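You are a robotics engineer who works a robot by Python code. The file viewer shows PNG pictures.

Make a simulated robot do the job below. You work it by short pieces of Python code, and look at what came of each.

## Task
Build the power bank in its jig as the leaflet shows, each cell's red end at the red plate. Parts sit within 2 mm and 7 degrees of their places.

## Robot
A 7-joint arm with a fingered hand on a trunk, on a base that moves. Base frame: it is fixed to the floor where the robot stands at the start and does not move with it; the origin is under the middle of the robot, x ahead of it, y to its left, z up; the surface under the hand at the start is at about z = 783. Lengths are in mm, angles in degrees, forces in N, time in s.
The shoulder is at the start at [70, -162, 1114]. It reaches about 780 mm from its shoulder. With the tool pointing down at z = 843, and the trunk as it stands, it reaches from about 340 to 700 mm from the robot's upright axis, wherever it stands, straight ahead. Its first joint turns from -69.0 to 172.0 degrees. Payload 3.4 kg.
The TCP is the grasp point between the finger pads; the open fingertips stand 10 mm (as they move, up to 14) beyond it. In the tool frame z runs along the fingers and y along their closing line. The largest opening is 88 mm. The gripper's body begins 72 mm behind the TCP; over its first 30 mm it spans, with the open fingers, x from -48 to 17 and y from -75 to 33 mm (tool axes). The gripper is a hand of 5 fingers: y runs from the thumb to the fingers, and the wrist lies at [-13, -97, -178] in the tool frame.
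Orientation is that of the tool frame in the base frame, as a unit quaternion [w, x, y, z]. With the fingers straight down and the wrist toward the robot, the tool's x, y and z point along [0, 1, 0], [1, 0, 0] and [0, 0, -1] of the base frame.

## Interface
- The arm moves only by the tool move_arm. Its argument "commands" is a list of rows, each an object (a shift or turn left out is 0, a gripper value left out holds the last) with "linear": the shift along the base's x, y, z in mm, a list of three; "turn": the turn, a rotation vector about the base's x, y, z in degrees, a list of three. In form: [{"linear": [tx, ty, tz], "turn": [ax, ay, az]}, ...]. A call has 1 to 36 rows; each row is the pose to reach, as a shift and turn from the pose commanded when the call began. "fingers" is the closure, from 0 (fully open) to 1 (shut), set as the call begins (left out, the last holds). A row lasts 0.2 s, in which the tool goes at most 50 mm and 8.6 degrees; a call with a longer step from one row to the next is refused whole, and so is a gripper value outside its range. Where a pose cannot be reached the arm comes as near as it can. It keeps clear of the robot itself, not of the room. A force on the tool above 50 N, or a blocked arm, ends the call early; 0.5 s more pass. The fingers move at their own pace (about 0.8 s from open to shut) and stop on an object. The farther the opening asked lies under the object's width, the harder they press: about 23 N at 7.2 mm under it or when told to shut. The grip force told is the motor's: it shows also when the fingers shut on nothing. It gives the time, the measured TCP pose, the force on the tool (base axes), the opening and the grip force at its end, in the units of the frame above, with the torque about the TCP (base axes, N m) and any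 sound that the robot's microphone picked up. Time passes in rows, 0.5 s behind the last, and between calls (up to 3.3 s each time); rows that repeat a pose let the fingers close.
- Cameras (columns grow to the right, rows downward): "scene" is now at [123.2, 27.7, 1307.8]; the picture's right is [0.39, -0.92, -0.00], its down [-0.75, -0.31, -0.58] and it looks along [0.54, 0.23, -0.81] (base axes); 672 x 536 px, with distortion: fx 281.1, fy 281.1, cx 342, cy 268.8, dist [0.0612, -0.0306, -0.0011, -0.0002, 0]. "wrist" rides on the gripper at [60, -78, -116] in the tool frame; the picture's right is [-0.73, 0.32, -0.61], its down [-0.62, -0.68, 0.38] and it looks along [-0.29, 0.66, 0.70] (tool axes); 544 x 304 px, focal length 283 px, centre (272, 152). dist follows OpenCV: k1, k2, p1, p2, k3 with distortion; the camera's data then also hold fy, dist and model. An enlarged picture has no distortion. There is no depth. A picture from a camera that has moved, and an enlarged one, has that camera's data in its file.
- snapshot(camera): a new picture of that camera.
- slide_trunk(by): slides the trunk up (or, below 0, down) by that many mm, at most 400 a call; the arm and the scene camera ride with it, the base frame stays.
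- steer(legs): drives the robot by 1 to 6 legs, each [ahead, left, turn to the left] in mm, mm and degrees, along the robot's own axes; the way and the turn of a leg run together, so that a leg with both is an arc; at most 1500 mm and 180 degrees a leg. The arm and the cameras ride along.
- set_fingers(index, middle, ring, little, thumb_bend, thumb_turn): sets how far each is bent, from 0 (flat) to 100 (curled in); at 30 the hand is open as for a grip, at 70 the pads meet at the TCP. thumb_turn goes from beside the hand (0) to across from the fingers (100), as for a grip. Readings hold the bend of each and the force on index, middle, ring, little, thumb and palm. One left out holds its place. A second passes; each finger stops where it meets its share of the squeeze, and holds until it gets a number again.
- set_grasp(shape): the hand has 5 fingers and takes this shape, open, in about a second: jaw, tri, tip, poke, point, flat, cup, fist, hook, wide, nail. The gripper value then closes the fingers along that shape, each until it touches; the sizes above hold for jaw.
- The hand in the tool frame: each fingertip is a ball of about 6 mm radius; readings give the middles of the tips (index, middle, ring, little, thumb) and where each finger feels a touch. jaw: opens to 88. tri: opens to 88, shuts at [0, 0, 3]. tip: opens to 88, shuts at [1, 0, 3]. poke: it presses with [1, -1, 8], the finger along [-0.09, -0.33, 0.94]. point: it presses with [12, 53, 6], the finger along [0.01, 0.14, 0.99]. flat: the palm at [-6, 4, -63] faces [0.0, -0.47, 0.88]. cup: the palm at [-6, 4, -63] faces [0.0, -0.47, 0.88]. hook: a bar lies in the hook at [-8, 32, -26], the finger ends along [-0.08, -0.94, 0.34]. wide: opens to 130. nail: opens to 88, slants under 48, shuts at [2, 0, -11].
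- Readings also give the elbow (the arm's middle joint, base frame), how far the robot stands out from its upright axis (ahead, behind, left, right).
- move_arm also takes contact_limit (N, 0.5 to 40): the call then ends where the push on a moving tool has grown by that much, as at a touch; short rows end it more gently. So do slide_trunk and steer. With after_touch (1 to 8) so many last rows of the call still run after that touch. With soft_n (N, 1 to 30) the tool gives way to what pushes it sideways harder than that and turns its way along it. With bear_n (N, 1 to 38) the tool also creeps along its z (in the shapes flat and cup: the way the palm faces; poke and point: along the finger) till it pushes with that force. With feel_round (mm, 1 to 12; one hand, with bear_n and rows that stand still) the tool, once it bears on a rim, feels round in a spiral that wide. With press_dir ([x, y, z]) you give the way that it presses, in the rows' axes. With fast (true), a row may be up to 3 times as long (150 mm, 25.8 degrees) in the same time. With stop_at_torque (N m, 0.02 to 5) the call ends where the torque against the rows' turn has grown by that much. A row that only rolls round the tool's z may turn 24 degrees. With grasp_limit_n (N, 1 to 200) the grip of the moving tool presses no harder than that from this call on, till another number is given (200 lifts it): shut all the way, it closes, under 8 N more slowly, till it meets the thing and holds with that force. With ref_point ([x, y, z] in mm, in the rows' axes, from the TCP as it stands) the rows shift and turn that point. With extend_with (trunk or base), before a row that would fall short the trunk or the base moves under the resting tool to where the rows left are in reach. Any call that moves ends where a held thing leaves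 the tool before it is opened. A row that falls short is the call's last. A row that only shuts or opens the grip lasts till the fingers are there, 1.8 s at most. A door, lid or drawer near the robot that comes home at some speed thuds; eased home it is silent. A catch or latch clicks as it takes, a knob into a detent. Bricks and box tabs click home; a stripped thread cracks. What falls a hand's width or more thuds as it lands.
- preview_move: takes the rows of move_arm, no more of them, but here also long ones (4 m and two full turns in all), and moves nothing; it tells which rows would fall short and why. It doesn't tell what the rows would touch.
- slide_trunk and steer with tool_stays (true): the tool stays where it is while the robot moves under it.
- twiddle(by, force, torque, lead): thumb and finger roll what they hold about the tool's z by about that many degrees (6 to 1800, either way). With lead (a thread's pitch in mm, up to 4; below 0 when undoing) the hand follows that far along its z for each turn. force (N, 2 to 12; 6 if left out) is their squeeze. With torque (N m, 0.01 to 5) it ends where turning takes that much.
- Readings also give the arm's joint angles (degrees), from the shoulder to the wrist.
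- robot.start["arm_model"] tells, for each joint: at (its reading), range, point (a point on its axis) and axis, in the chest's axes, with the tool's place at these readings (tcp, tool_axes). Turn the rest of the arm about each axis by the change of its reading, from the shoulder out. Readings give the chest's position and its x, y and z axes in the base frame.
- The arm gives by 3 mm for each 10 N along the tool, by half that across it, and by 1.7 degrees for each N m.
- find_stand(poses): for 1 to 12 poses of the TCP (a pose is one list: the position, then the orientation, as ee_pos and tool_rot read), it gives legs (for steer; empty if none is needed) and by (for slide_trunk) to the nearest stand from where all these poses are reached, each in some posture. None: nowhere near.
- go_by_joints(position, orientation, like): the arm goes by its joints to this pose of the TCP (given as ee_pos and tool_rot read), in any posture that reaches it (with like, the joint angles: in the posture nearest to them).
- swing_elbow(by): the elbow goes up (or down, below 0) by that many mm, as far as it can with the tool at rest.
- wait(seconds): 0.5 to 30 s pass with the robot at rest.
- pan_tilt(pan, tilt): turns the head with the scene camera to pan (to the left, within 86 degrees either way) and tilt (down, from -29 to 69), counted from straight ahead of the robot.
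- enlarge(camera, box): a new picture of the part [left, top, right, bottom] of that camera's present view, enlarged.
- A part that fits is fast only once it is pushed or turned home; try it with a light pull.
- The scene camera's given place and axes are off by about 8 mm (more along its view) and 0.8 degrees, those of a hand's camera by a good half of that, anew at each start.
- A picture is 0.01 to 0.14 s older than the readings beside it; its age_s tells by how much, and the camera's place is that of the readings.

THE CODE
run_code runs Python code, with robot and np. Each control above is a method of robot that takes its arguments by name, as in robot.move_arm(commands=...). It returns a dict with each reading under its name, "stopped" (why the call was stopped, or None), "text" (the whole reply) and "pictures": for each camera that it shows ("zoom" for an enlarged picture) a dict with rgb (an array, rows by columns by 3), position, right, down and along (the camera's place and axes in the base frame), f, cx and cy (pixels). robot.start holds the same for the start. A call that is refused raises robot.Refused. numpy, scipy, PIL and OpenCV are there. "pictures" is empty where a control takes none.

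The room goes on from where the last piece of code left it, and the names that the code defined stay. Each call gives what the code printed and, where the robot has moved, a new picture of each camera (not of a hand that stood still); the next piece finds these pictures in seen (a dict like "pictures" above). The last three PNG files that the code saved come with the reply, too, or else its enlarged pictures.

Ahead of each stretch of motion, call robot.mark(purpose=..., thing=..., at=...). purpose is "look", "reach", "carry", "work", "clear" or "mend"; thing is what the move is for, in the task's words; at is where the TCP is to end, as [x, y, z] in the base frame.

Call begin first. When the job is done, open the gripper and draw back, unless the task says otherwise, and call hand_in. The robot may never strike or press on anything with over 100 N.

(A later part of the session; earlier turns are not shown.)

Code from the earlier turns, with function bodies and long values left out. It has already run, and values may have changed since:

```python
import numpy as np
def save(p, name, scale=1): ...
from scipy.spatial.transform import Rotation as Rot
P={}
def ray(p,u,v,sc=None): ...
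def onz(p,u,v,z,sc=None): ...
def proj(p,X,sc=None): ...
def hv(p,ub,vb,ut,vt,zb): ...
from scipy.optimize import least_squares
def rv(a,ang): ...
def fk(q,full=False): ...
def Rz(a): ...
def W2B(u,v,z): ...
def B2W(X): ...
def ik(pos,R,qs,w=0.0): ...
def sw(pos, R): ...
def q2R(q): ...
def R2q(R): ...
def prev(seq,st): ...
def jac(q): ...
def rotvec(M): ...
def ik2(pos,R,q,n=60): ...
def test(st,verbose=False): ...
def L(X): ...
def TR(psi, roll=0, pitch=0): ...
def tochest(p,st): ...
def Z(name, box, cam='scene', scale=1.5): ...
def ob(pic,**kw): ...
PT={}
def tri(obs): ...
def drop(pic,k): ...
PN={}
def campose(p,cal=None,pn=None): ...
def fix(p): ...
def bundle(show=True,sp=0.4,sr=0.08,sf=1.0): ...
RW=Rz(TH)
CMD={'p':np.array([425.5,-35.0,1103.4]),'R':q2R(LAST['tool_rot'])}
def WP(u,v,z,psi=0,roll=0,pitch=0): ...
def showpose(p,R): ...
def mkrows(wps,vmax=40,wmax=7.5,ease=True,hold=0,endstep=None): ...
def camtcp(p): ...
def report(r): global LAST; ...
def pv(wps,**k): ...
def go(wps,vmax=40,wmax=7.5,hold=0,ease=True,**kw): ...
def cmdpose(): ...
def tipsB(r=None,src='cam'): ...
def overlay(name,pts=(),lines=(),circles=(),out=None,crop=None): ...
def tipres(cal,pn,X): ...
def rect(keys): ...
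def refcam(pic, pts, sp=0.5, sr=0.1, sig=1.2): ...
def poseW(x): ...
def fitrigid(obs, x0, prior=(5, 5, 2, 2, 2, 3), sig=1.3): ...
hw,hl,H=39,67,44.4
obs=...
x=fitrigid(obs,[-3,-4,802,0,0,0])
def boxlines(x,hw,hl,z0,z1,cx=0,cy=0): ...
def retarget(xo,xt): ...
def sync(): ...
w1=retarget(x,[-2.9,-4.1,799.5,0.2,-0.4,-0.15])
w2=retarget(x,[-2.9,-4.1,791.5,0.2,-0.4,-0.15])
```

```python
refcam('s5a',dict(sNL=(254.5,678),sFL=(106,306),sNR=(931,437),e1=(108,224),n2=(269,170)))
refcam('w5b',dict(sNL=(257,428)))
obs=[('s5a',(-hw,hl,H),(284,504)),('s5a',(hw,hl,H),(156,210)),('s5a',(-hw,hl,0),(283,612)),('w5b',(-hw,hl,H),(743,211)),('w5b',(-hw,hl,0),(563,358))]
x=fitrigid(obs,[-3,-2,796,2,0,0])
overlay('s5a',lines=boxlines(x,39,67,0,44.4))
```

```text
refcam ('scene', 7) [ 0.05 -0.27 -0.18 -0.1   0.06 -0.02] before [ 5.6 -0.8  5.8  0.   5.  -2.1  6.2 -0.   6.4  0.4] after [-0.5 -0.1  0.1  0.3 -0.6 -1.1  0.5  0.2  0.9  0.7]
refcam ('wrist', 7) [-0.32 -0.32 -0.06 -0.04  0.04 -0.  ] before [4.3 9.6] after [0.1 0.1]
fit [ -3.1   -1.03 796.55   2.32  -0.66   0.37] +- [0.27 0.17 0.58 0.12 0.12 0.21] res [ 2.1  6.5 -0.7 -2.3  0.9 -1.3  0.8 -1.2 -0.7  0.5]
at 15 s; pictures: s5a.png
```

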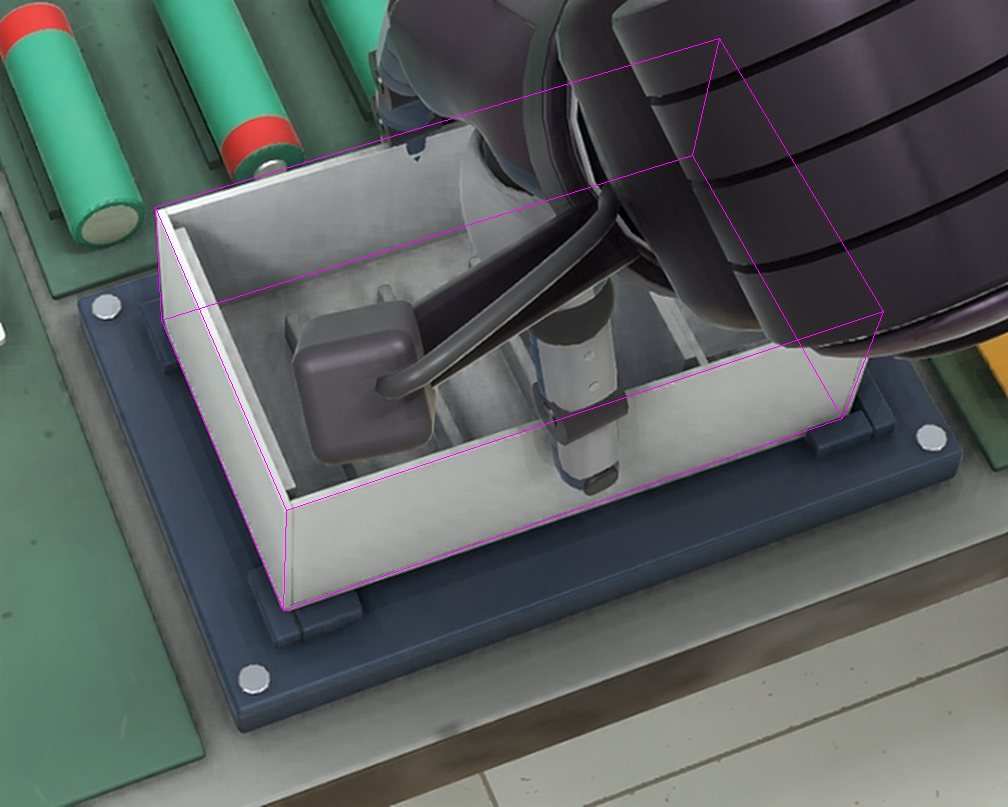

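```python
def rel(du=0,dv=0,dz=0,dpsi=0,base=None):
    p,R=(CMD['p'],CMD['R']) if base is None else base
    return (p+RW@np.array([du,dv,dz]),Rz(dpsi)@R)
sync()
w1=rel(0.3,-3.0,0.3,-0.2); w2=rel(0,0,-2.2,base=w1)
r=go([w1,w2],vmax=1.2,ease=False,hold=1,contact_limit=7)
p=Z('w6b',[30,180,170,270],cam='wrist',scale=2.2)
p=Z('s6a',[300,238,410,322])
```

```text
sync [ -2.4  -1.2 830.1] -> [ -2.3  -0.4 833.8]
t 16.1 stopped: None
 cmd  [ -2.   -3.4 831.9  -0.9  -0.2   0.7]
 read [ -2.   -2.7 833.5  -0.5  -0.2   0.6]
 cam  [ -2.2  -4.  833.1  -0.5  -0.1   0.4]
 F(work) [0.5 1.4 1.3] gap 78.2 grip 14.0 ff [7.8, 3.3, 2.1, 0.1, 12.6, 0.0] q [99.6, 50.1, -127.8, 136.4, 31.1, -66.0, 100.0] chest z 1110.7
 tips [[4.9, 44.2, 4.0], [-8.7, 43.8, 4.0], [-23.3, 44.3, 1.0], [-36.0, 39.7, -11.4], [1.3, -42.6, 2.1]]
 > touch: [[5.1, 39.8, -5.3], [-9.4, 40.3, 4.0], [-23.0, 39.2, 0.0], -, [0.9, -37.5, -3.9]]
 > joints allow a turn about the tool's z of: [80.0, -40.0]
at 16 s; pictures: scene, wrist, w6b.png, s6a.png
```

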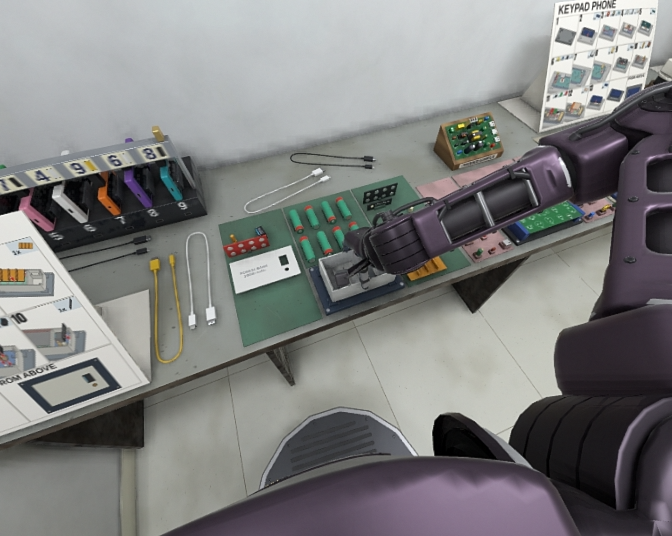

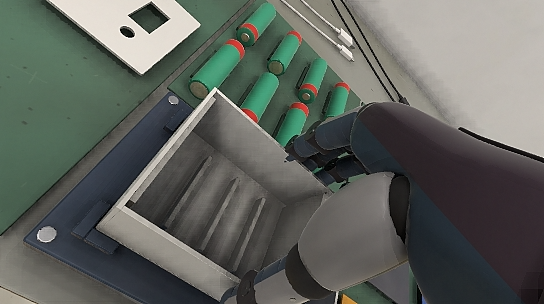

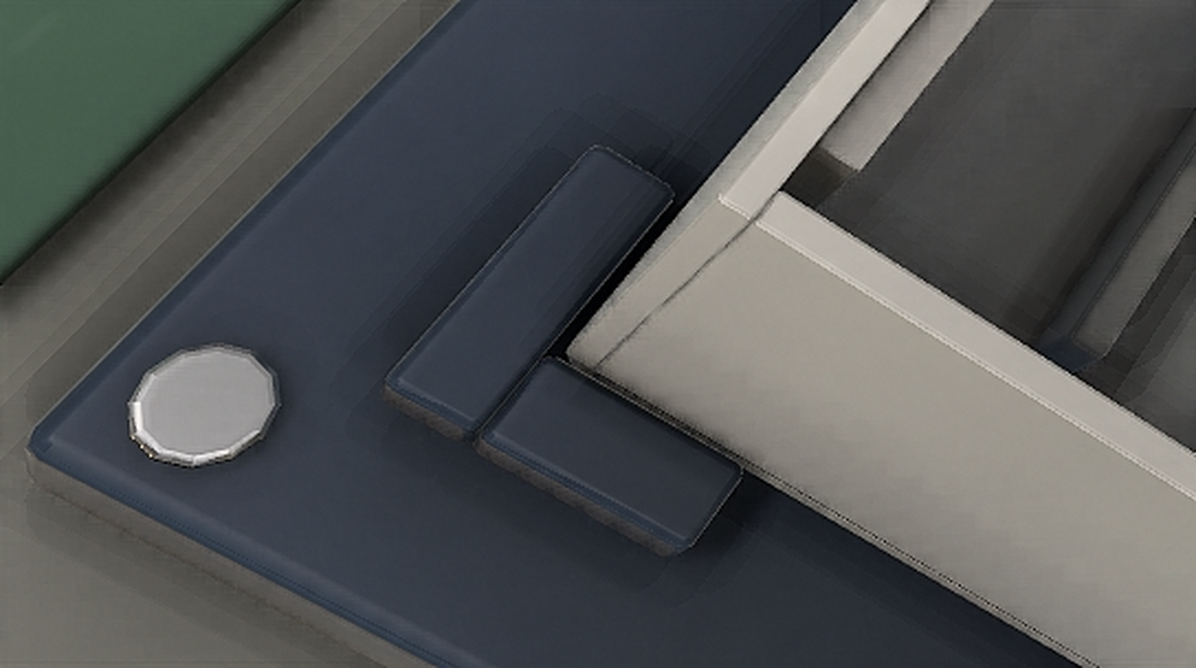

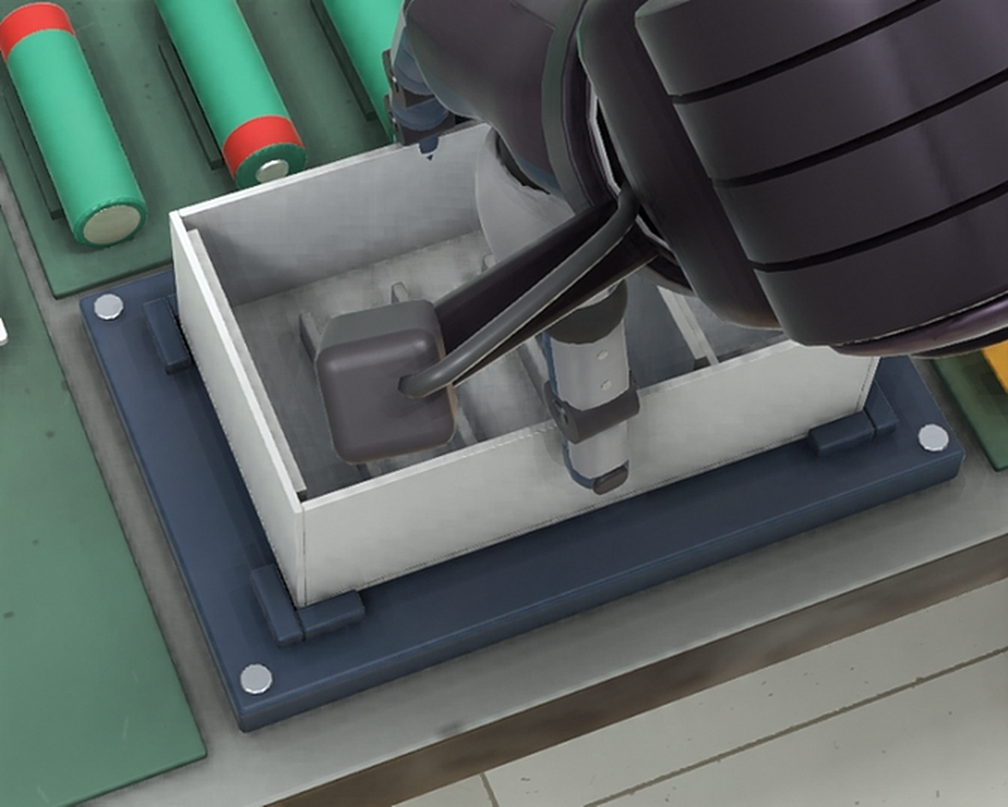

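```python
r=go([rel(0.2,0.3,-4)],vmax=1.4,ease=False,hold=1,contact_limit=6)
if r['stopped']: sync()
p=Z('w7b',[30,180,170,270],cam='wrist',scale=2.2)
p=Z('s7a',[300,238,410,322])
```

```text
t 17.4 stopped: None
 cmd  [ -1.8  -3.1 827.9  -0.9  -0.2   0.7]
 read [ -1.   -1.8 830.7  -0.5  -0.    0.3]
 cam  [ -1.2  -3.7 829.6  -0.6  -0.1   0.3]
 F(work) [-0.7  3.1  4.5] gap 76.6 grip 14.1 ff [7.5, 2.9, 1.8, 0.0, 12.3, 0.0] q [99.0, 49.9, -127.7, 136.0, 30.5, -65.8, 100.1] chest z 1111.2
 tips [[4.9, 44.2, 4.0], [-8.7, 43.8, 4.0], [-23.2, 44.3, 0.9], [-36.0, 39.7, -11.4], [1.3, -42.6, 2.1]]
 > touch: [[6.0, 39.1, -6.2], [-9.0, 40.6, 4.0], [-22.5, 39.9, -0.3], -, [1.1, -39.2, -5.9]]
 > joints allow a turn about the tool's z of: [80.0, -40.0]
 > heard: snap
at 17 s; pictures: scene, wrist, w7b.png, s7a.png
```

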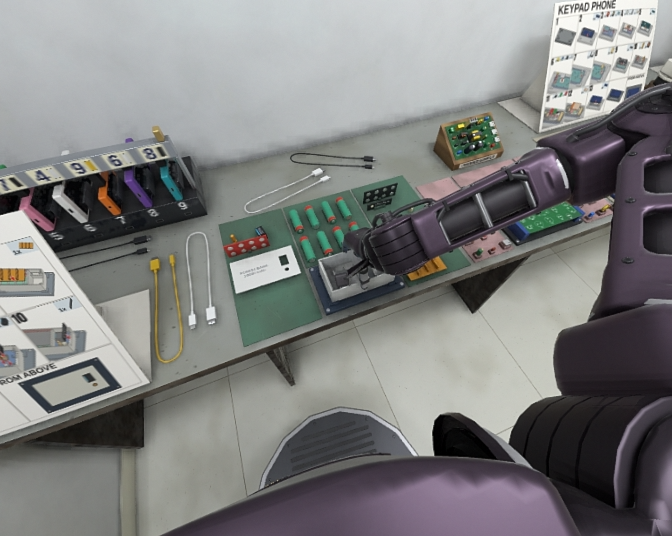

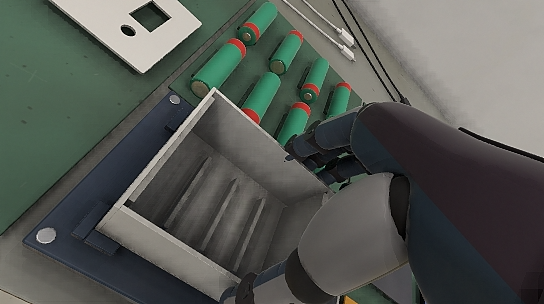

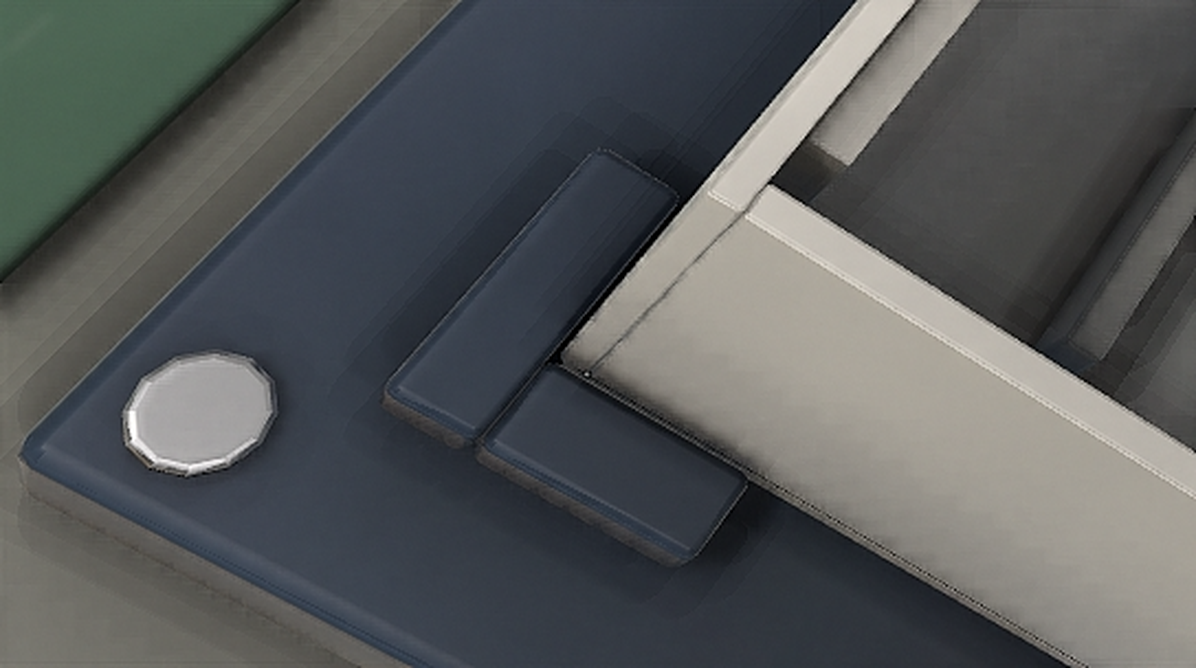

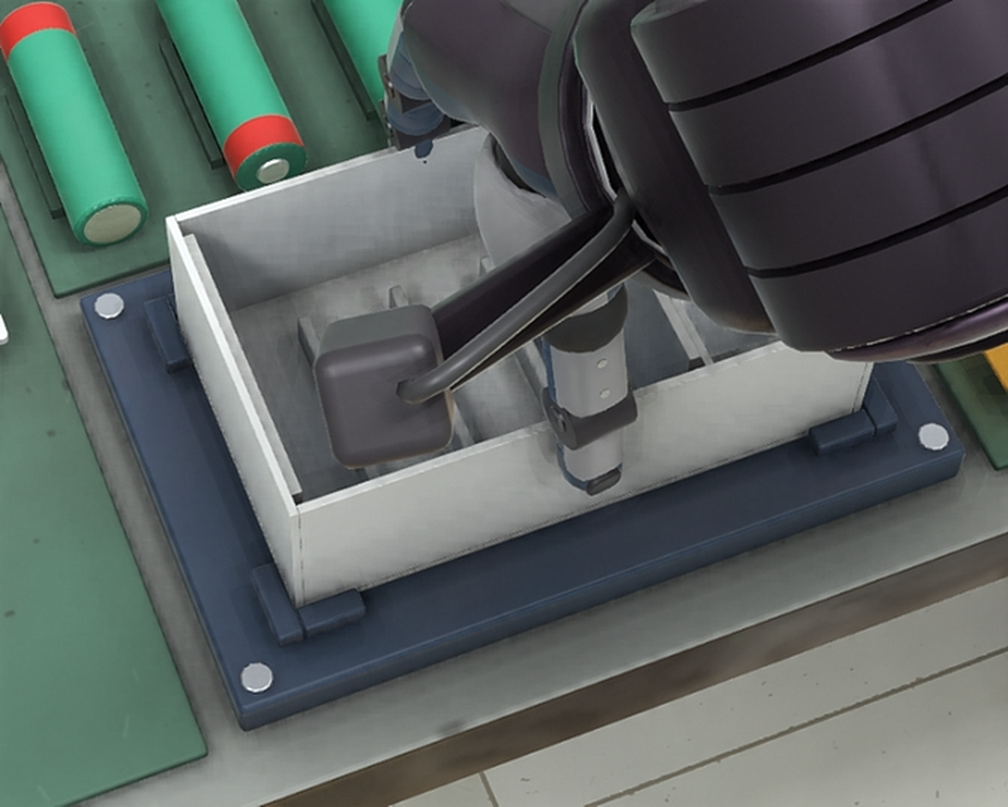

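```python
print([ (k,B2W(PT[k])) for k in ['rTL','rTR','rBL','rBR','r1','r4','r5','r8','k1','k4','k5','k8','kBL','kBR']])
robot.mark(purpose='clear',thing='power bank case',at=[float(x) for x in W2B(0,0,865)])
rows=[{'linear':[0,0,0],'turn':[0,0,0]}]
r=go([rel(0,0,1.5)],fingers=0.0,hold=0,ease=False)
robot.mark(purpose='reach',thing='red plate',at=[float(x) for x in W2B(150,190,820)])
r=go([rel(0,0,25),WP(25,35,878,0),WP(125,165,875,0)])
r=robot.set_grasp(shape='tri'); report(r)
p=Z('w8a',[130,90,370,290],cam='wrist',scale=2.2); overlay('w8a',pts=[PT[k] for k in ['r1','r4','r5','r8','rTL','rTR','btn','mA_fl']])
p=Z('s8a',[300,238,410,322])
```

```text
[('rTL', array([148.4, 233.2, 823.4])), ('rTR', array([148.6, 143.4, 823.2])), ('rBL', array([150.5, 233.4, 783.9])), ('rBR', array([150.1, 143.4, 783.8])), ('r1', array([148. , 221.6, 813.8])), ('r4', array([147.8, 155.2, 813.6])), ('r5', array([148.8, 221.6, 793.7])), ('r8', array([148.7, 155.1, 793.4])), ('k1', array([ 190.6, -118.8,  813.8])), ('k4', array([ 190.6, -185.5,  813.5])), ('k5', array([ 191.4, -118.7,  793.6])), ('k8', array([ 191.6, -185.5,  793.1])), ('kBL', array([ 193.2, -107.3,  783.8])), ('kBR', array([ 192.6, -197.2,  783.9]))]
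t 18.1 stopped: None
 cmd  [ -1.8  -3.1 829.4  -0.9  -0.2   0.7]
 read [ -2.2  -4.6 830.1  -0.7  -0.1   0.5]
 cam  [ -1.6  -5.1 829.6  -0.7  -0.    0.4]
 F(work) [1.8 0.5 2.6] gap 81.6 grip 0.1 ff [2.3, 0.0, 0.0, 0.0, 0.0, 0.0] q [99.0, 50.1, -127.8, 136.2, 30.4, -65.9, 100.1] chest z 1112.1
 tips [[5.4, 48.4, 2.9], [-9.2, 47.5, 3.6], [-22.8, 47.7, 0.2], [-36.1, 41.9, -12.5], [0.6, -47.8, 1.9]]
 > touch: [[6.9, 39.8, -6.7], -, -, -, -]
 > joints allow a turn about the tool's z of: [80.0, -40.0]
t 20.3 stopped: None
 cmd  [125. 165. 875.   0.   0.   0.]
 read [125.  165.6 874.9  -0.2  -0.3   0.2]
 cam  [125.6 164.1 874.6  -0.2  -0.2   0.2]
 F(work) [ 0.3 -0.4 -0.6] gap 83.1 grip 0.0 ff [0.0, 0.1, 0.0, 0.1, 0.0, 0.1] q [100.4, 13.5, -114.5, 101.4, 55.7, -64.8, 95.6] chest z 1109.5
 tips [[4.5, 50.1, 2.2], [-9.2, 50.1, 4.2], [-23.6, 50.3, -0.1], [-35.8, 48.0, -15.8], [0.0, -50.4, 0.1]]
 > joints allow a turn about the tool's z of: [80.0, -40.0]
t 21.2 stopped: None
 cmd  [125. 165. 875.   0.   0.   0.]
 read [124.7 165.  874.8  -0.2  -0.1   0.2]
 cam  [123.9 163.1 875.2  -0.2  -0.2   0.1]
 F(work) [-0.5 -0.9 -0.1] gap 82.5 grip 0.1 ff [0.1, 0.0, 0.0, 0.0, 0.0, 0.0] q [100.4, 13.6, -114.5, 101.7, 55.5, -64.8, 95.7] chest z 1109.5
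 tips [[7.2, 47.5, 2.8], [-7.1, 50.2, 4.3], [-21.2, -6.0, -43.7], [-31.3, -7.3, -46.7], [0.0, -50.4, 0.1]]
at 21 s; pictures: scene, wrist, w8a.png, s8a.png
```

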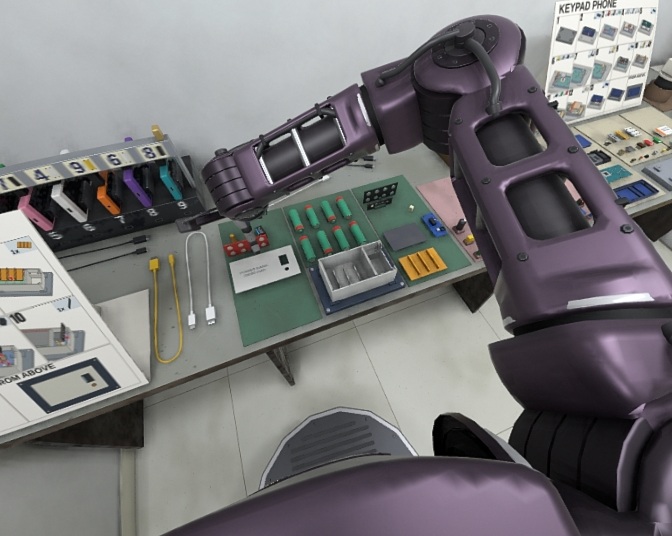

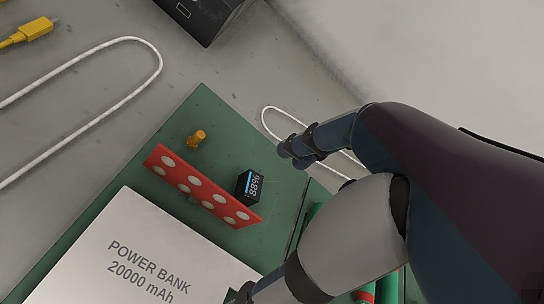

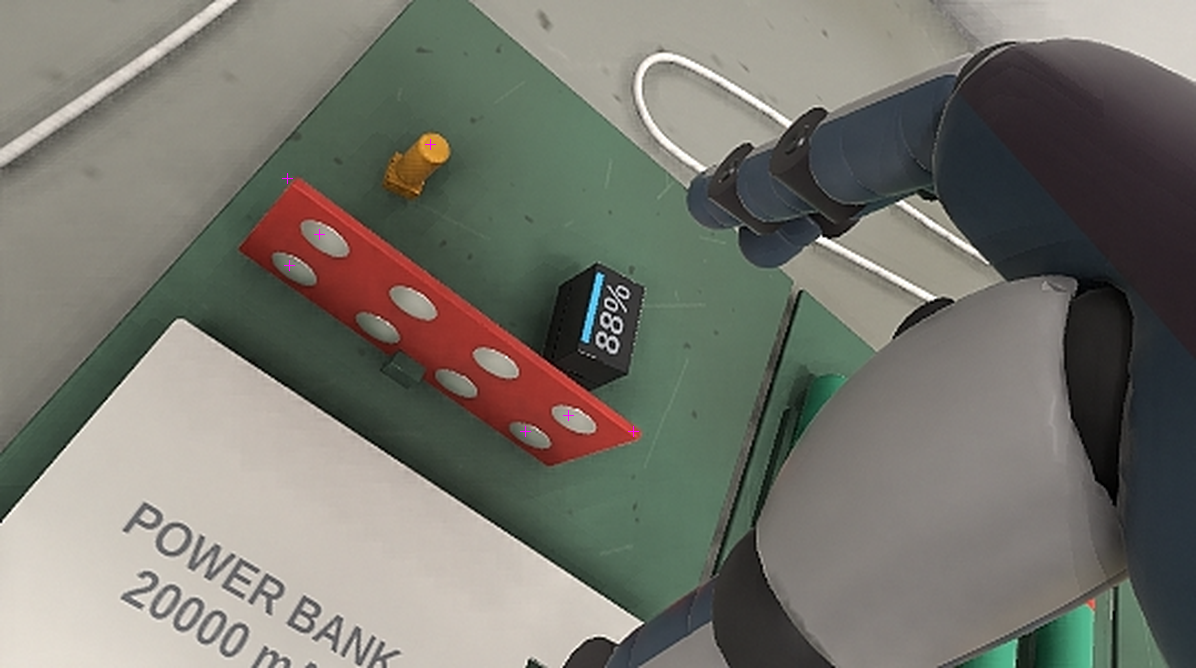

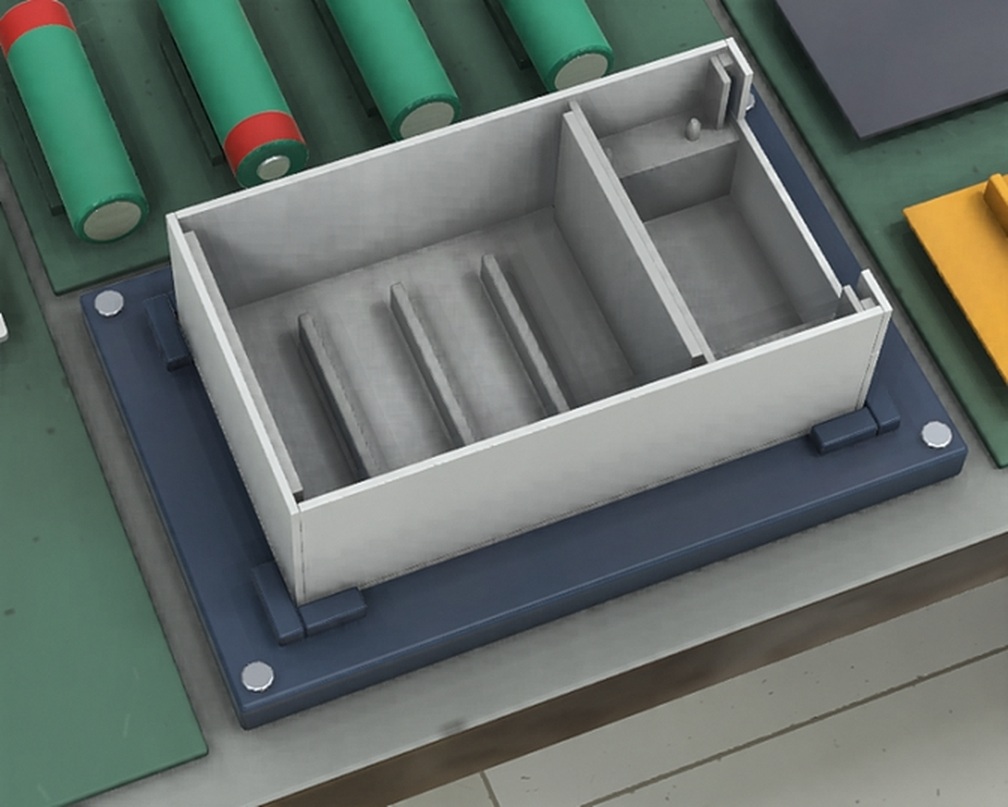

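```python
refcam('s8a',dict(sNL=(257.5,676),sFL=(109,303),sNR=(937,434),e1=(111,219),n2=(274,167),e3=(426,119),e4=(581,71)))
obs=[('s8a',(-hw,hl,H),(292,514)),('s8a',(hw,hl,H),(166,215)),('s8a',(hw,-hl,H),(732,38)),('s8a',(-hw,-hl,H),(892,308)),('s8a',(-hw,hl,0),(296,608))]
CASE=fitrigid(obs,[-2.9,-4.1,793.3,0,0,-0.15],prior=(2,2,0.5,0.05,0.05,1))
def C(a,b,z):
    t,R=poseW(CASE); return t+R@np.array([a,b,z])
def toC(X):
    t,R=poseW(CASE); return R.T@(X-t)
q=fix(P['s8a']); z0=CASE[2]
for nm,uv,z in [('iwL far',(184,234),42),('iwL far in',(194,231),42),('iwL near',(302,489),42),('iwR far',(563,114),42),('iwR near',(693,359),42),('div far',(568,104),42),('div far R',(577,102),42),('rib1',(305,314),10),('rib2',(396,284),10),('rib3',(487,256),10),('floor FL',(230,307),2),('floor FR',(554,205),2),('rim in FL',(179,219),44.4),('rim in NL',(299,503),44.4),('pin',(693,134),23)]:
    print(nm,toC(onz(q,*uv,z0+z)))
refcam('w8a',dict(r1=(324,238),r4=(574,419),r5=(294,269),r8=(530,435),btn=(434,149),rBL=(239,248),rBR=(548,466)),sp=1)
q=fix(P['w8a']); print([B2W(onz(q,*uv,823.3)) for uv in [(293,182),(298,178),(634,441),(641,435)]])
r=go([WP(147,186,848,0),WP(149.7,188.4,836,0)],fingers=0.72)
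```

```text
refcam ('scene', 12) [ 0.18 -0.41 -0.28 -0.08  0.06 -0.02] before [ 6.  -1.7  5.5 -1.   4.3 -2.3  5.8  0.8  4.5 -0.8  6.2  1.6  5.   0.3] after [ 0.3 -0.9  0.  -0.7 -0.8 -1.4  0.4  1.  -0.8 -0.5  1.1  1.9  0.1  0.7]
fit [ -2.81  -4.   792.74   0.01  -0.    -0.45] +- [0.27 0.17 0.42 0.05 0.05 0.1 ] res [-1.1 -0.8 -0.1 -2.   0.1 -1.9  0.2  0.6  1.   3.6]
iwL far [34.1 64.8 42. ]
iwL far in [34.  62.5 42. ]
iwL near [-33.4  62.6  42. ]
iwR far [ 34.2 -23.8  42. ]
iwR near [-33.9 -23.7  42. ]
div far [ 36.4 -25.9  42. ]
div far R [ 36.2 -28.   42. ]
rib1 [25.1 41.3 10. ]
rib2 [25.2 19.3 10. ]
rib3 [24.8 -2.9 10. ]
floor FL [37.9 55.   2. ]
floor FR [ 37.3 -25.4   2. ]
rim in FL [36.5 64.9 44.4]
rim in NL [-37.4  64.7  44.4]
pin [ 31. -56.  23.]
refcam ('wrist', 12) [ 0.62  0.83 -0.62  0.04 -0.04  0.04] before [-4.1 -3.3 -5.6 -3.9 -4.2 -3.6 -4.6 -3.6 -3.7 -4.2 -4.3 -4.7 -3.2 -5.8] after [ 0.4  0.9 -1.   0.4 -0.   0.6 -0.4  0.5  0.3 -0.6 -0.3 -0.6  0.8 -1.7]
[array([148.7, 233.2, 823.3]), array([150.1, 233. , 823.3]), array([146.9, 143.9, 823.3]), array([149.1, 142.8, 823.3])]
t 22.1 stopped: None
 cmd  [149.7 188.4 836.    0.    0.    0. ]
 read [148.7 186.7 835.4  -0.2  -0.1   0.2]
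 cam  [149.5 185.7 835.   -0.3  -0.2   0. ]
 F(work) [ 0.5 -0.1 -1.1] gap 35.8 grip 0.0 ff [0.1, 0.1, 0.0, 0.1, 0.0, 0.1] q [94.1, 7.8, -115.1, 90.2, 53.2, -61.5, 93.3] chest z 1109.5
 tips [[7.1, 22.9, 2.8], [-7.0, 24.8, 2.6], [-21.0, -6.2, -47.4], [-31.6, -7.3, -51.4], [0.0, -22.8, 3.0]]
 > joints allow a turn about the tool's z of: [70.0, -40.0]
at 22 s; pictures: scene, wrist
```

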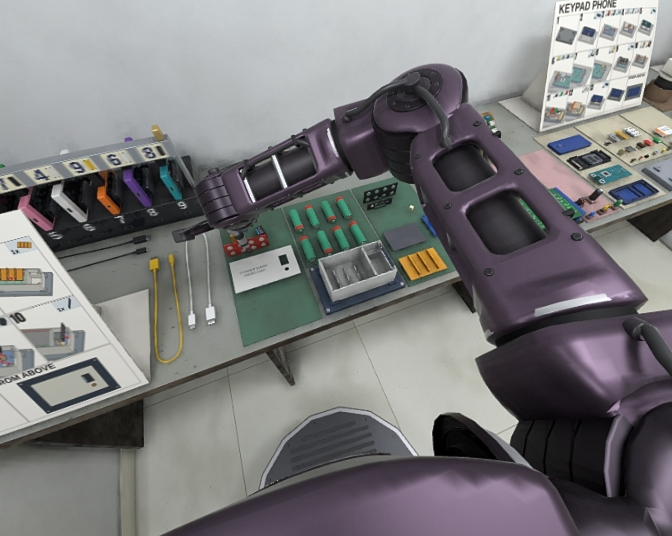

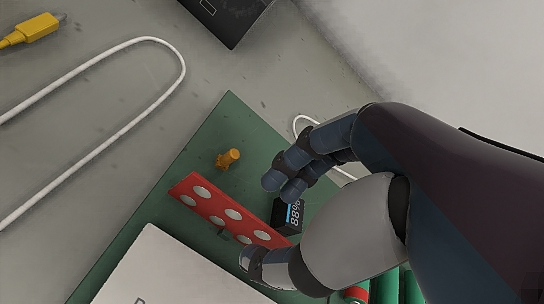

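```python
p=Z('w9a',[150,130,330,280],cam='wrist',scale=2.2); overlay('w9a',pts=[PT[k] for k in ['r1','r4','r5','r8','rTL','rTR','btn']],circles=[(x,6) for x in tipsB()[[0,1,4]]])
r=go([WP(149.7,190,820.5,0)],vmax=12)
r=go([rel()],fingers=1.0,grasp_limit_n=10)
p=Z('w10a',[150,130,330,280],cam='wrist',scale=2.2); overlay('w10a',pts=[PT[k] for k in ['r1','r4','r5','r8','rTL','rTR','btn']],circles=[(x,6) for x in tipsB()[[0,1,4]]])
```

```text
t 23.1 stopped: None
 cmd  [149.7 190.  820.5   0.    0.    0. ]
 read [148.4 188.9 818.7  -0.2  -0.1   0.2]
 cam  [150.3 189.1 819.6  -0.2  -0.1   0. ]
 F(work) [-0.2 -0.3  0.8] gap 23.8 grip 0.1 ff [0.1, 0.0, 0.1, 0.0, 0.1, 0.0] q [92.6, 6.6, -116.9, 88.6, 51.7, -60.1, 94.9] chest z 1111.8
 tips [[7.6, 17.7, 3.5], [-6.7, 17.8, 3.7], [-21.1, -6.0, -45.9], [-31.0, -6.9, -50.8], [0.3, -19.1, 3.1]]
 > joints allow a turn about the tool's z of: [70.0, -40.0]
t 24.6 stopped: None
 cmd  [149.7 190.  820.5   0.    0.    0. ]
 read [148.6 188.8 818.9  -0.2  -0.2   0.1]
 cam  [150.6 189.1 819.7  -0.2  -0.1  -0. ]
 F(work) [0.4 0.1 0.2] gap 0.2 grip 9.8 ff [2.1, 3.8, 0.0, 0.0, 5.4, 0.0] q [92.7, 6.6, -116.9, 88.6, 51.7, -60.1, 94.9] chest z 1111.8
 tips [[7.0, 5.3, 3.5], [-7.7, 5.1, 4.6], [-20.7, -5.4, -45.8], [-31.0, -6.5, -52.5], [0.3, -5.4, 2.8]]
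 > mean force: [-0.04, 0.15, 0.42]
 > touch: [[7.0, 0.6, 4.1], [-7.6, 0.2, 3.8], -, -, [-0.6, -2.1, 1.4]]
 > joints allow a turn about the tool's z of: [70.0, -40.0]
at 25 s; pictures: scene, wrist, w9a.png, w10a.png
```

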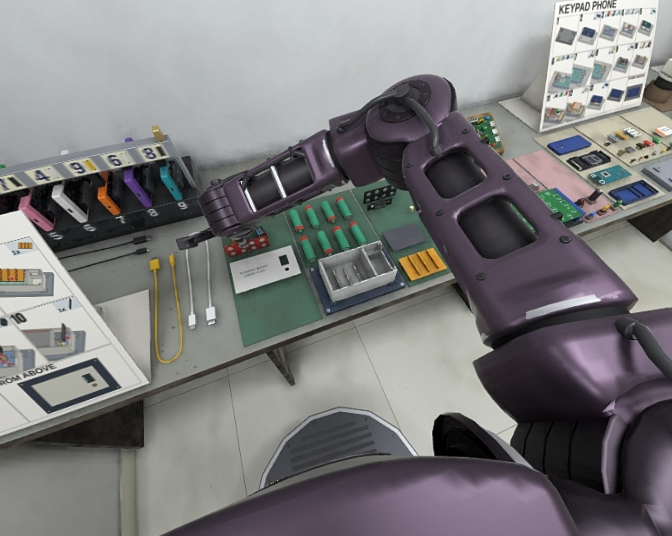

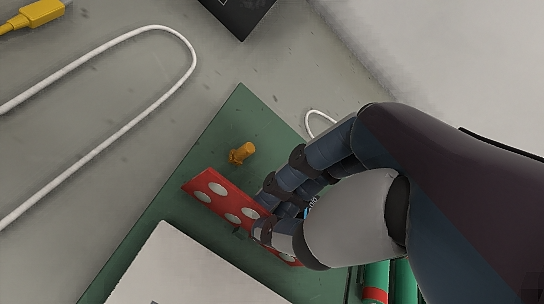

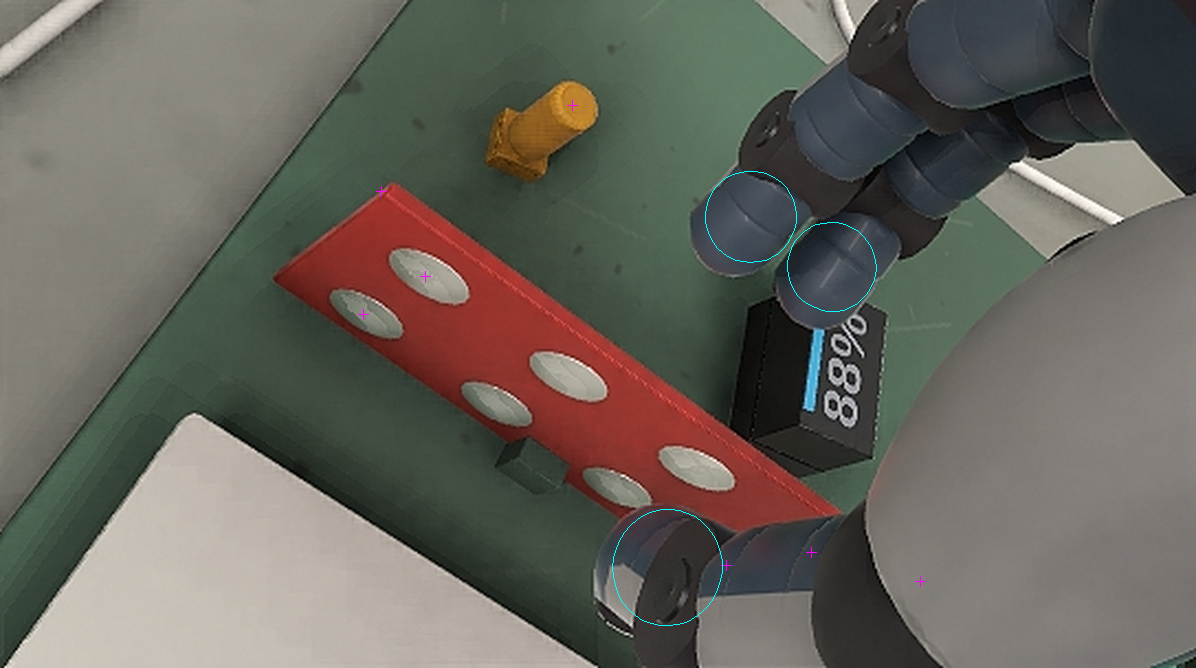

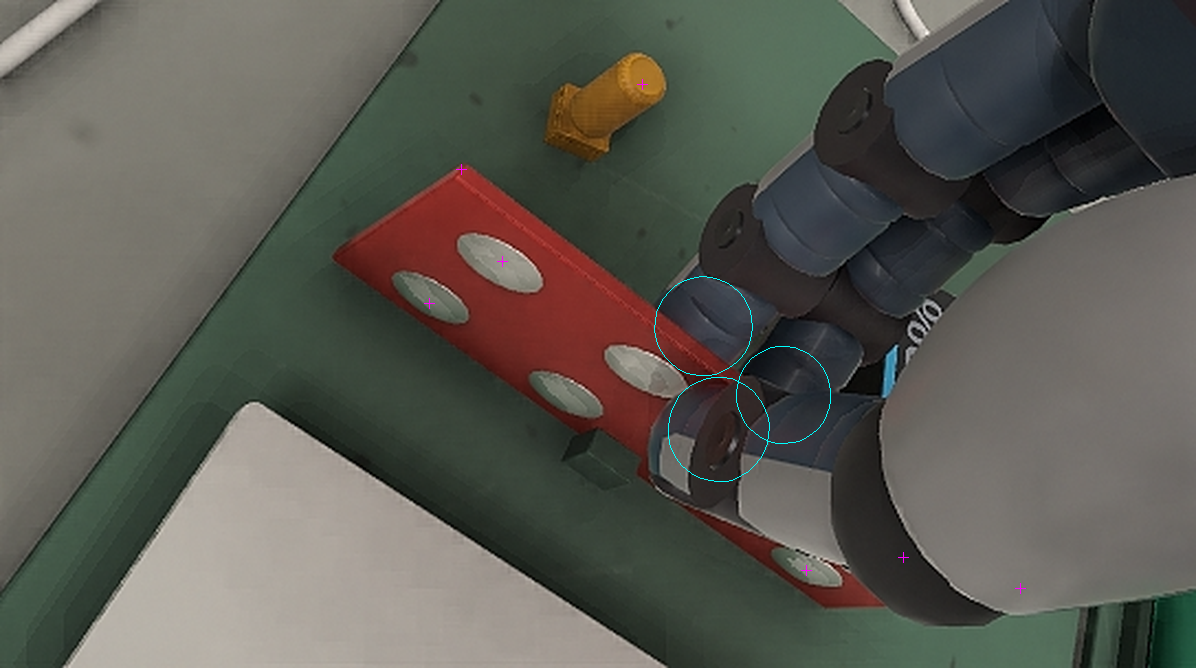

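```python
tg=B2W(C(35.6,19.55,0)); print(tg)
robot.mark(purpose='carry',thing='red plate',at=[float(x) for x in W2B(tg[0],tg[1],848)])
r=go([rel(0,0,14),WP(135,170,865,0),WP(50,40,888,-0.4),WP(tg[0],tg[1]+1,879,-0.4)],vmax=35,hold=1)
p=Z('w11a',[130,130,330,290],cam='wrist',scale=2.4)
p=Z('s11a',[300,215,400,300],scale=1.8)
```

```text
[ 32.9  15.3 792.7]
t 27.0 stopped: None
 cmd  [ 32.9  16.3 879.   -0.4   0.    0. ]
 read [ 32.2  15.5 881.6  -0.2  -0.2   0.1]
 cam  [ 31.8  14.4 881.1  -0.2  -0.1  -0.1]
 F(work) [ 0.4 -0.4 -0.9] gap 0.2 grip 10.3 ff [4.7, 5.3, 0.1, 0.0, 9.9, 0.1] q [105.6, 46.0, -121.9, 132.2, 43.9, -65.5, 94.8] chest z 1113.4
 tips [[7.0, 5.3, 3.5], [-6.5, 4.2, 4.3], [-20.6, -4.3, -55.0], [-30.6, -4.8, -59.3], [-0.4, -5.0, 3.1]]
 > touch: [[8.9, 0.9, 3.2], [-5.8, 0.8, 4.3], -, -, [-0.5, -0.9, 2.9]]
 > joints allow a turn about the tool's z of: [110.0, -40.0]
at 27 s; pictures: scene, wrist, w11a.png, s11a.png
```

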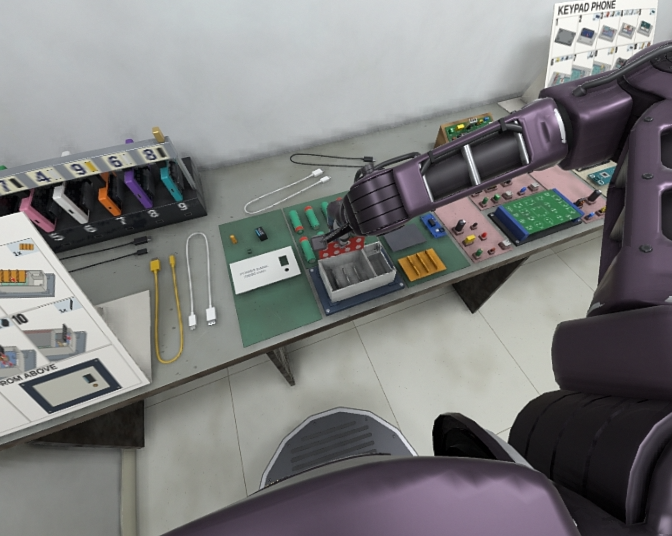

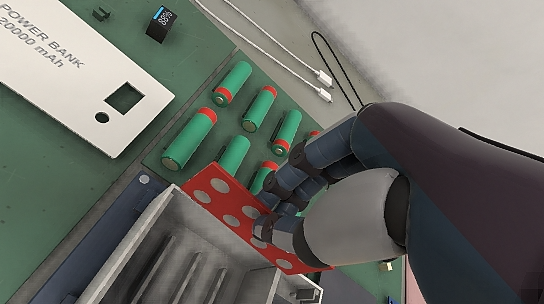

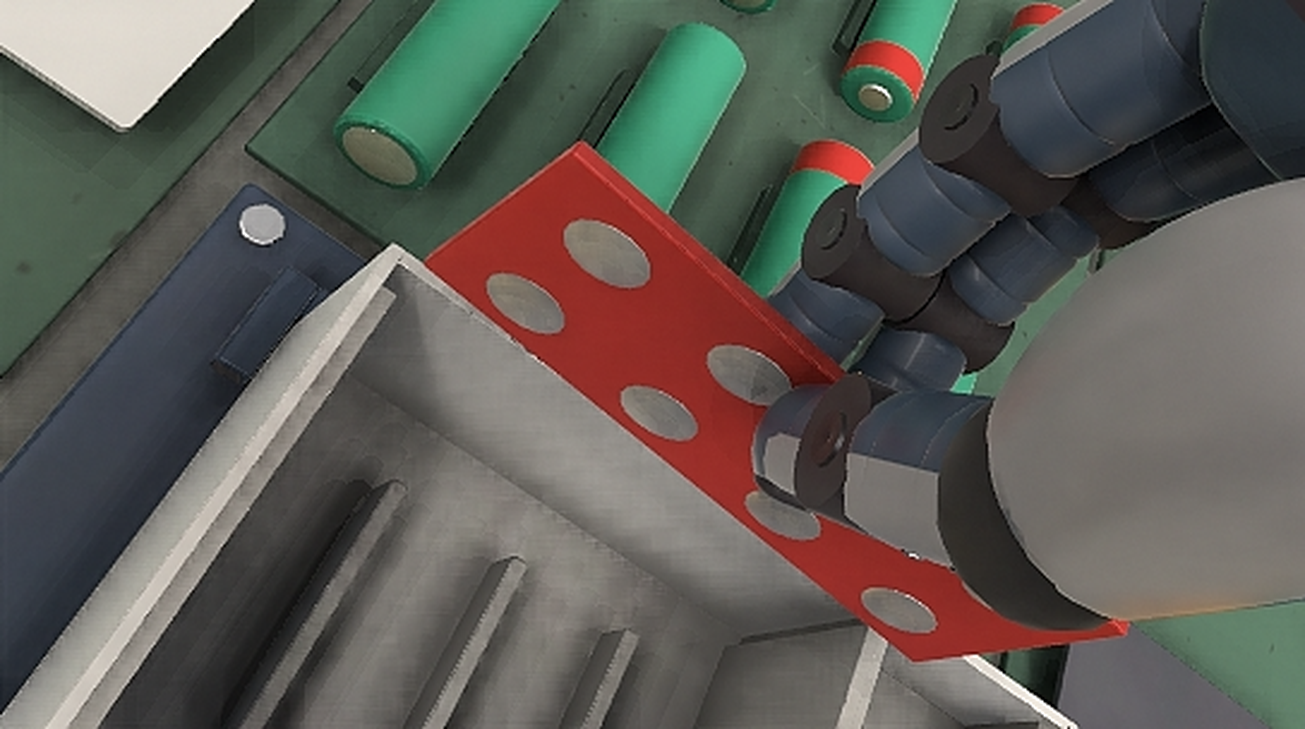

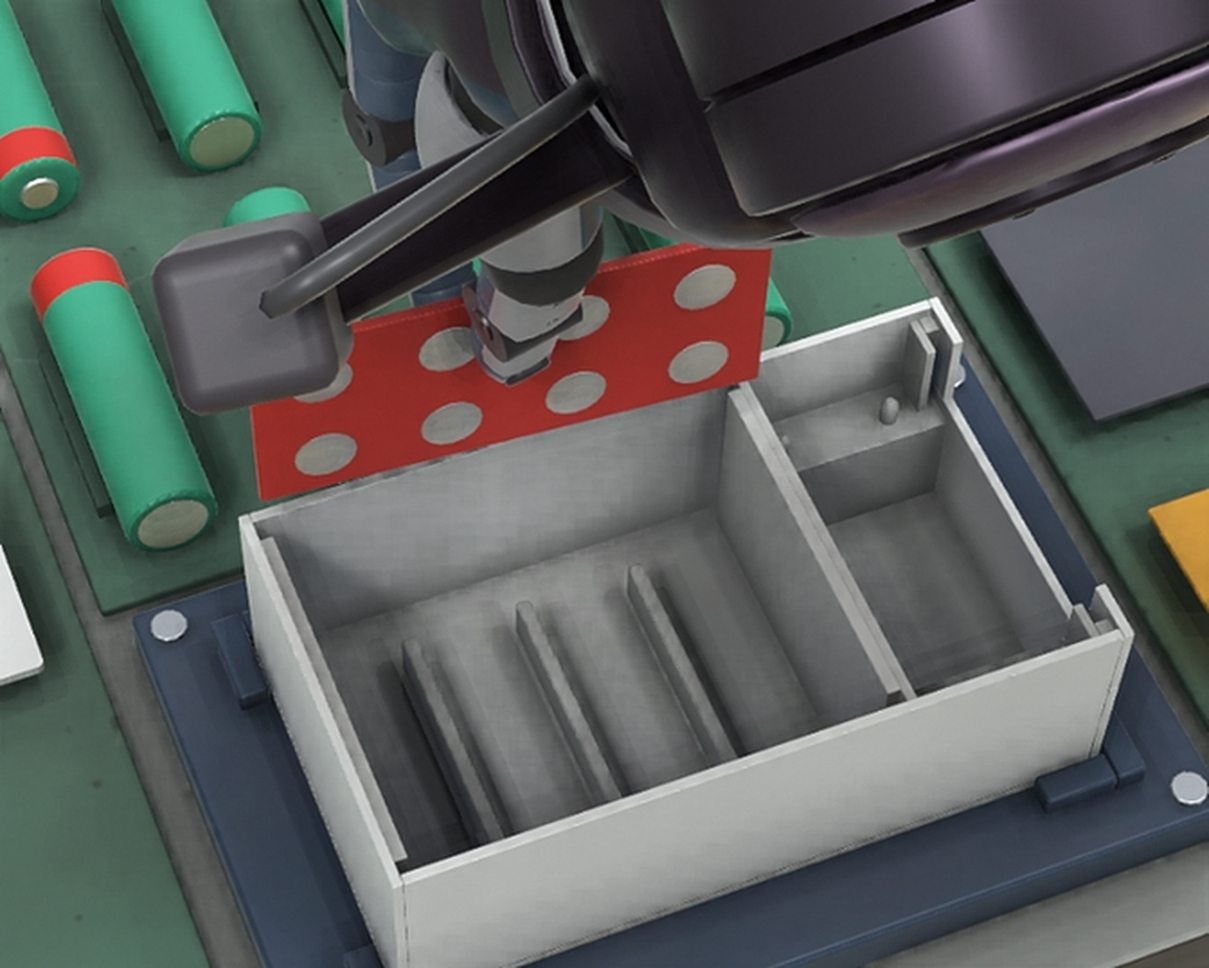

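```python
# case corners as seen in s8a (so that later views are relative to the same picks)
q=fix(P['s8a']); zr=CASE[2]+H
for k,uv in dict(CNL=(292,514),CFL=(166,215),CFR=(732,38),CNR=(892,308)).items(): PT[k]=onz(q,*uv,zr); print(k,toC(PT[k]))
refcam('s11a',dict(sFL=(169,626),sNR=(1189,788),e1=(172,522),n5=(38,193),e6=(221,141),CFL=(239,517),CFR=(935,297),CNR=(1133,632),CNL=(392,884)))
refcam('w11a',dict(sFL=(262,224),e1=(379,156),n7=(875,97),CFL=(393,243),mB_nl=(246,146)),sp=1)
PH=39.5;PL=45
def dome(i,j): return (-1.5,[33.25,11.08,-11.08,-33.25][i],[9.7,29.9][j])
obs=[('s11a',dome(0,0),(325,455)),('s11a',dome(1,0),(451,423)),('s11a',dome(2,0),(575,392)),('s11a',dome(3,0),(698,362)),('s11a',dome(3,1),(704,287)),('s11a',(-1,PL,0),(260,500)),('s11a',(-1,-PL,0),(758,378)),
('w11a',dome(0,0),(525,303)),('w11a',dome(0,1),(607,253)),('w11a',dome(1,0),(659,412)),('w11a',dome(3,0),(898,610)),('w11a',(-1,PL,0),(424,262)),('w11a',(-1,-PL,0),(914,661)),('w11a',(-1,PL,PH),(572,149)),('w11a',(-1,-PL,PH),(1124,636))]
x=fitrigid(obs,[33,15,845,0,0,3],prior=(5,5,5,5,8,8))
overlay('w11a',lines=boxlines(x,1,PL,0,PH))
```

```text
CNL [-39.3  66.9  44.4]
CFL [38.5 67.2 44.4]
CFR [ 38.5 -66.7  44.4]
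CNR [-38.8 -67.   44.4]
refcam ('scene', 16) [-0.5  -0.1   0.1  -0.12  0.04 -0.01] before [ 7.  -2.   8.4 -4.   6.9  0.2  7.8 -1.4  7.7 -0.2  7.  -0.2  9.7 -0.   9.1 -1.2  9.6  2.1] after [-1.  -1.6 -0.5 -2.7 -0.9  0.7  0.5 -0.9  0.4  0.5 -1.   0.2  1.5  1.4  0.3  0.   1.   2.4]
refcam ('wrist', 16) [ 0.38  0.16 -0.92 -0.09  0.04 -0.01] before [-1.7  0.6 -1.8 -0.2 -1.1  0.8 -1.8 -0.5  3.5  5.3] after [-1.6 -0.5 -1.3 -1.5  0.3 -0.2 -0.6 -1.2  3.4  3.8]
fit [ 29.79  14.45 845.19   0.5    0.24  -4.37] +- [0.15 0.12 0.24 0.16 0.21 0.13] res [ 0.9 -1.5  0.5 -0.2  0.3  0.5 -0.5  0.6  0.2  1.6  1.2  0.9 -1.3  0.9  1.4 -1.   0.3 -0.4  0.5 -0.   1.7  0.5 -1.3 -0.8 -0.6  0.1 -1.2  0.7  0.6 -1. ]
at 27 s; pictures: w11a.png
```

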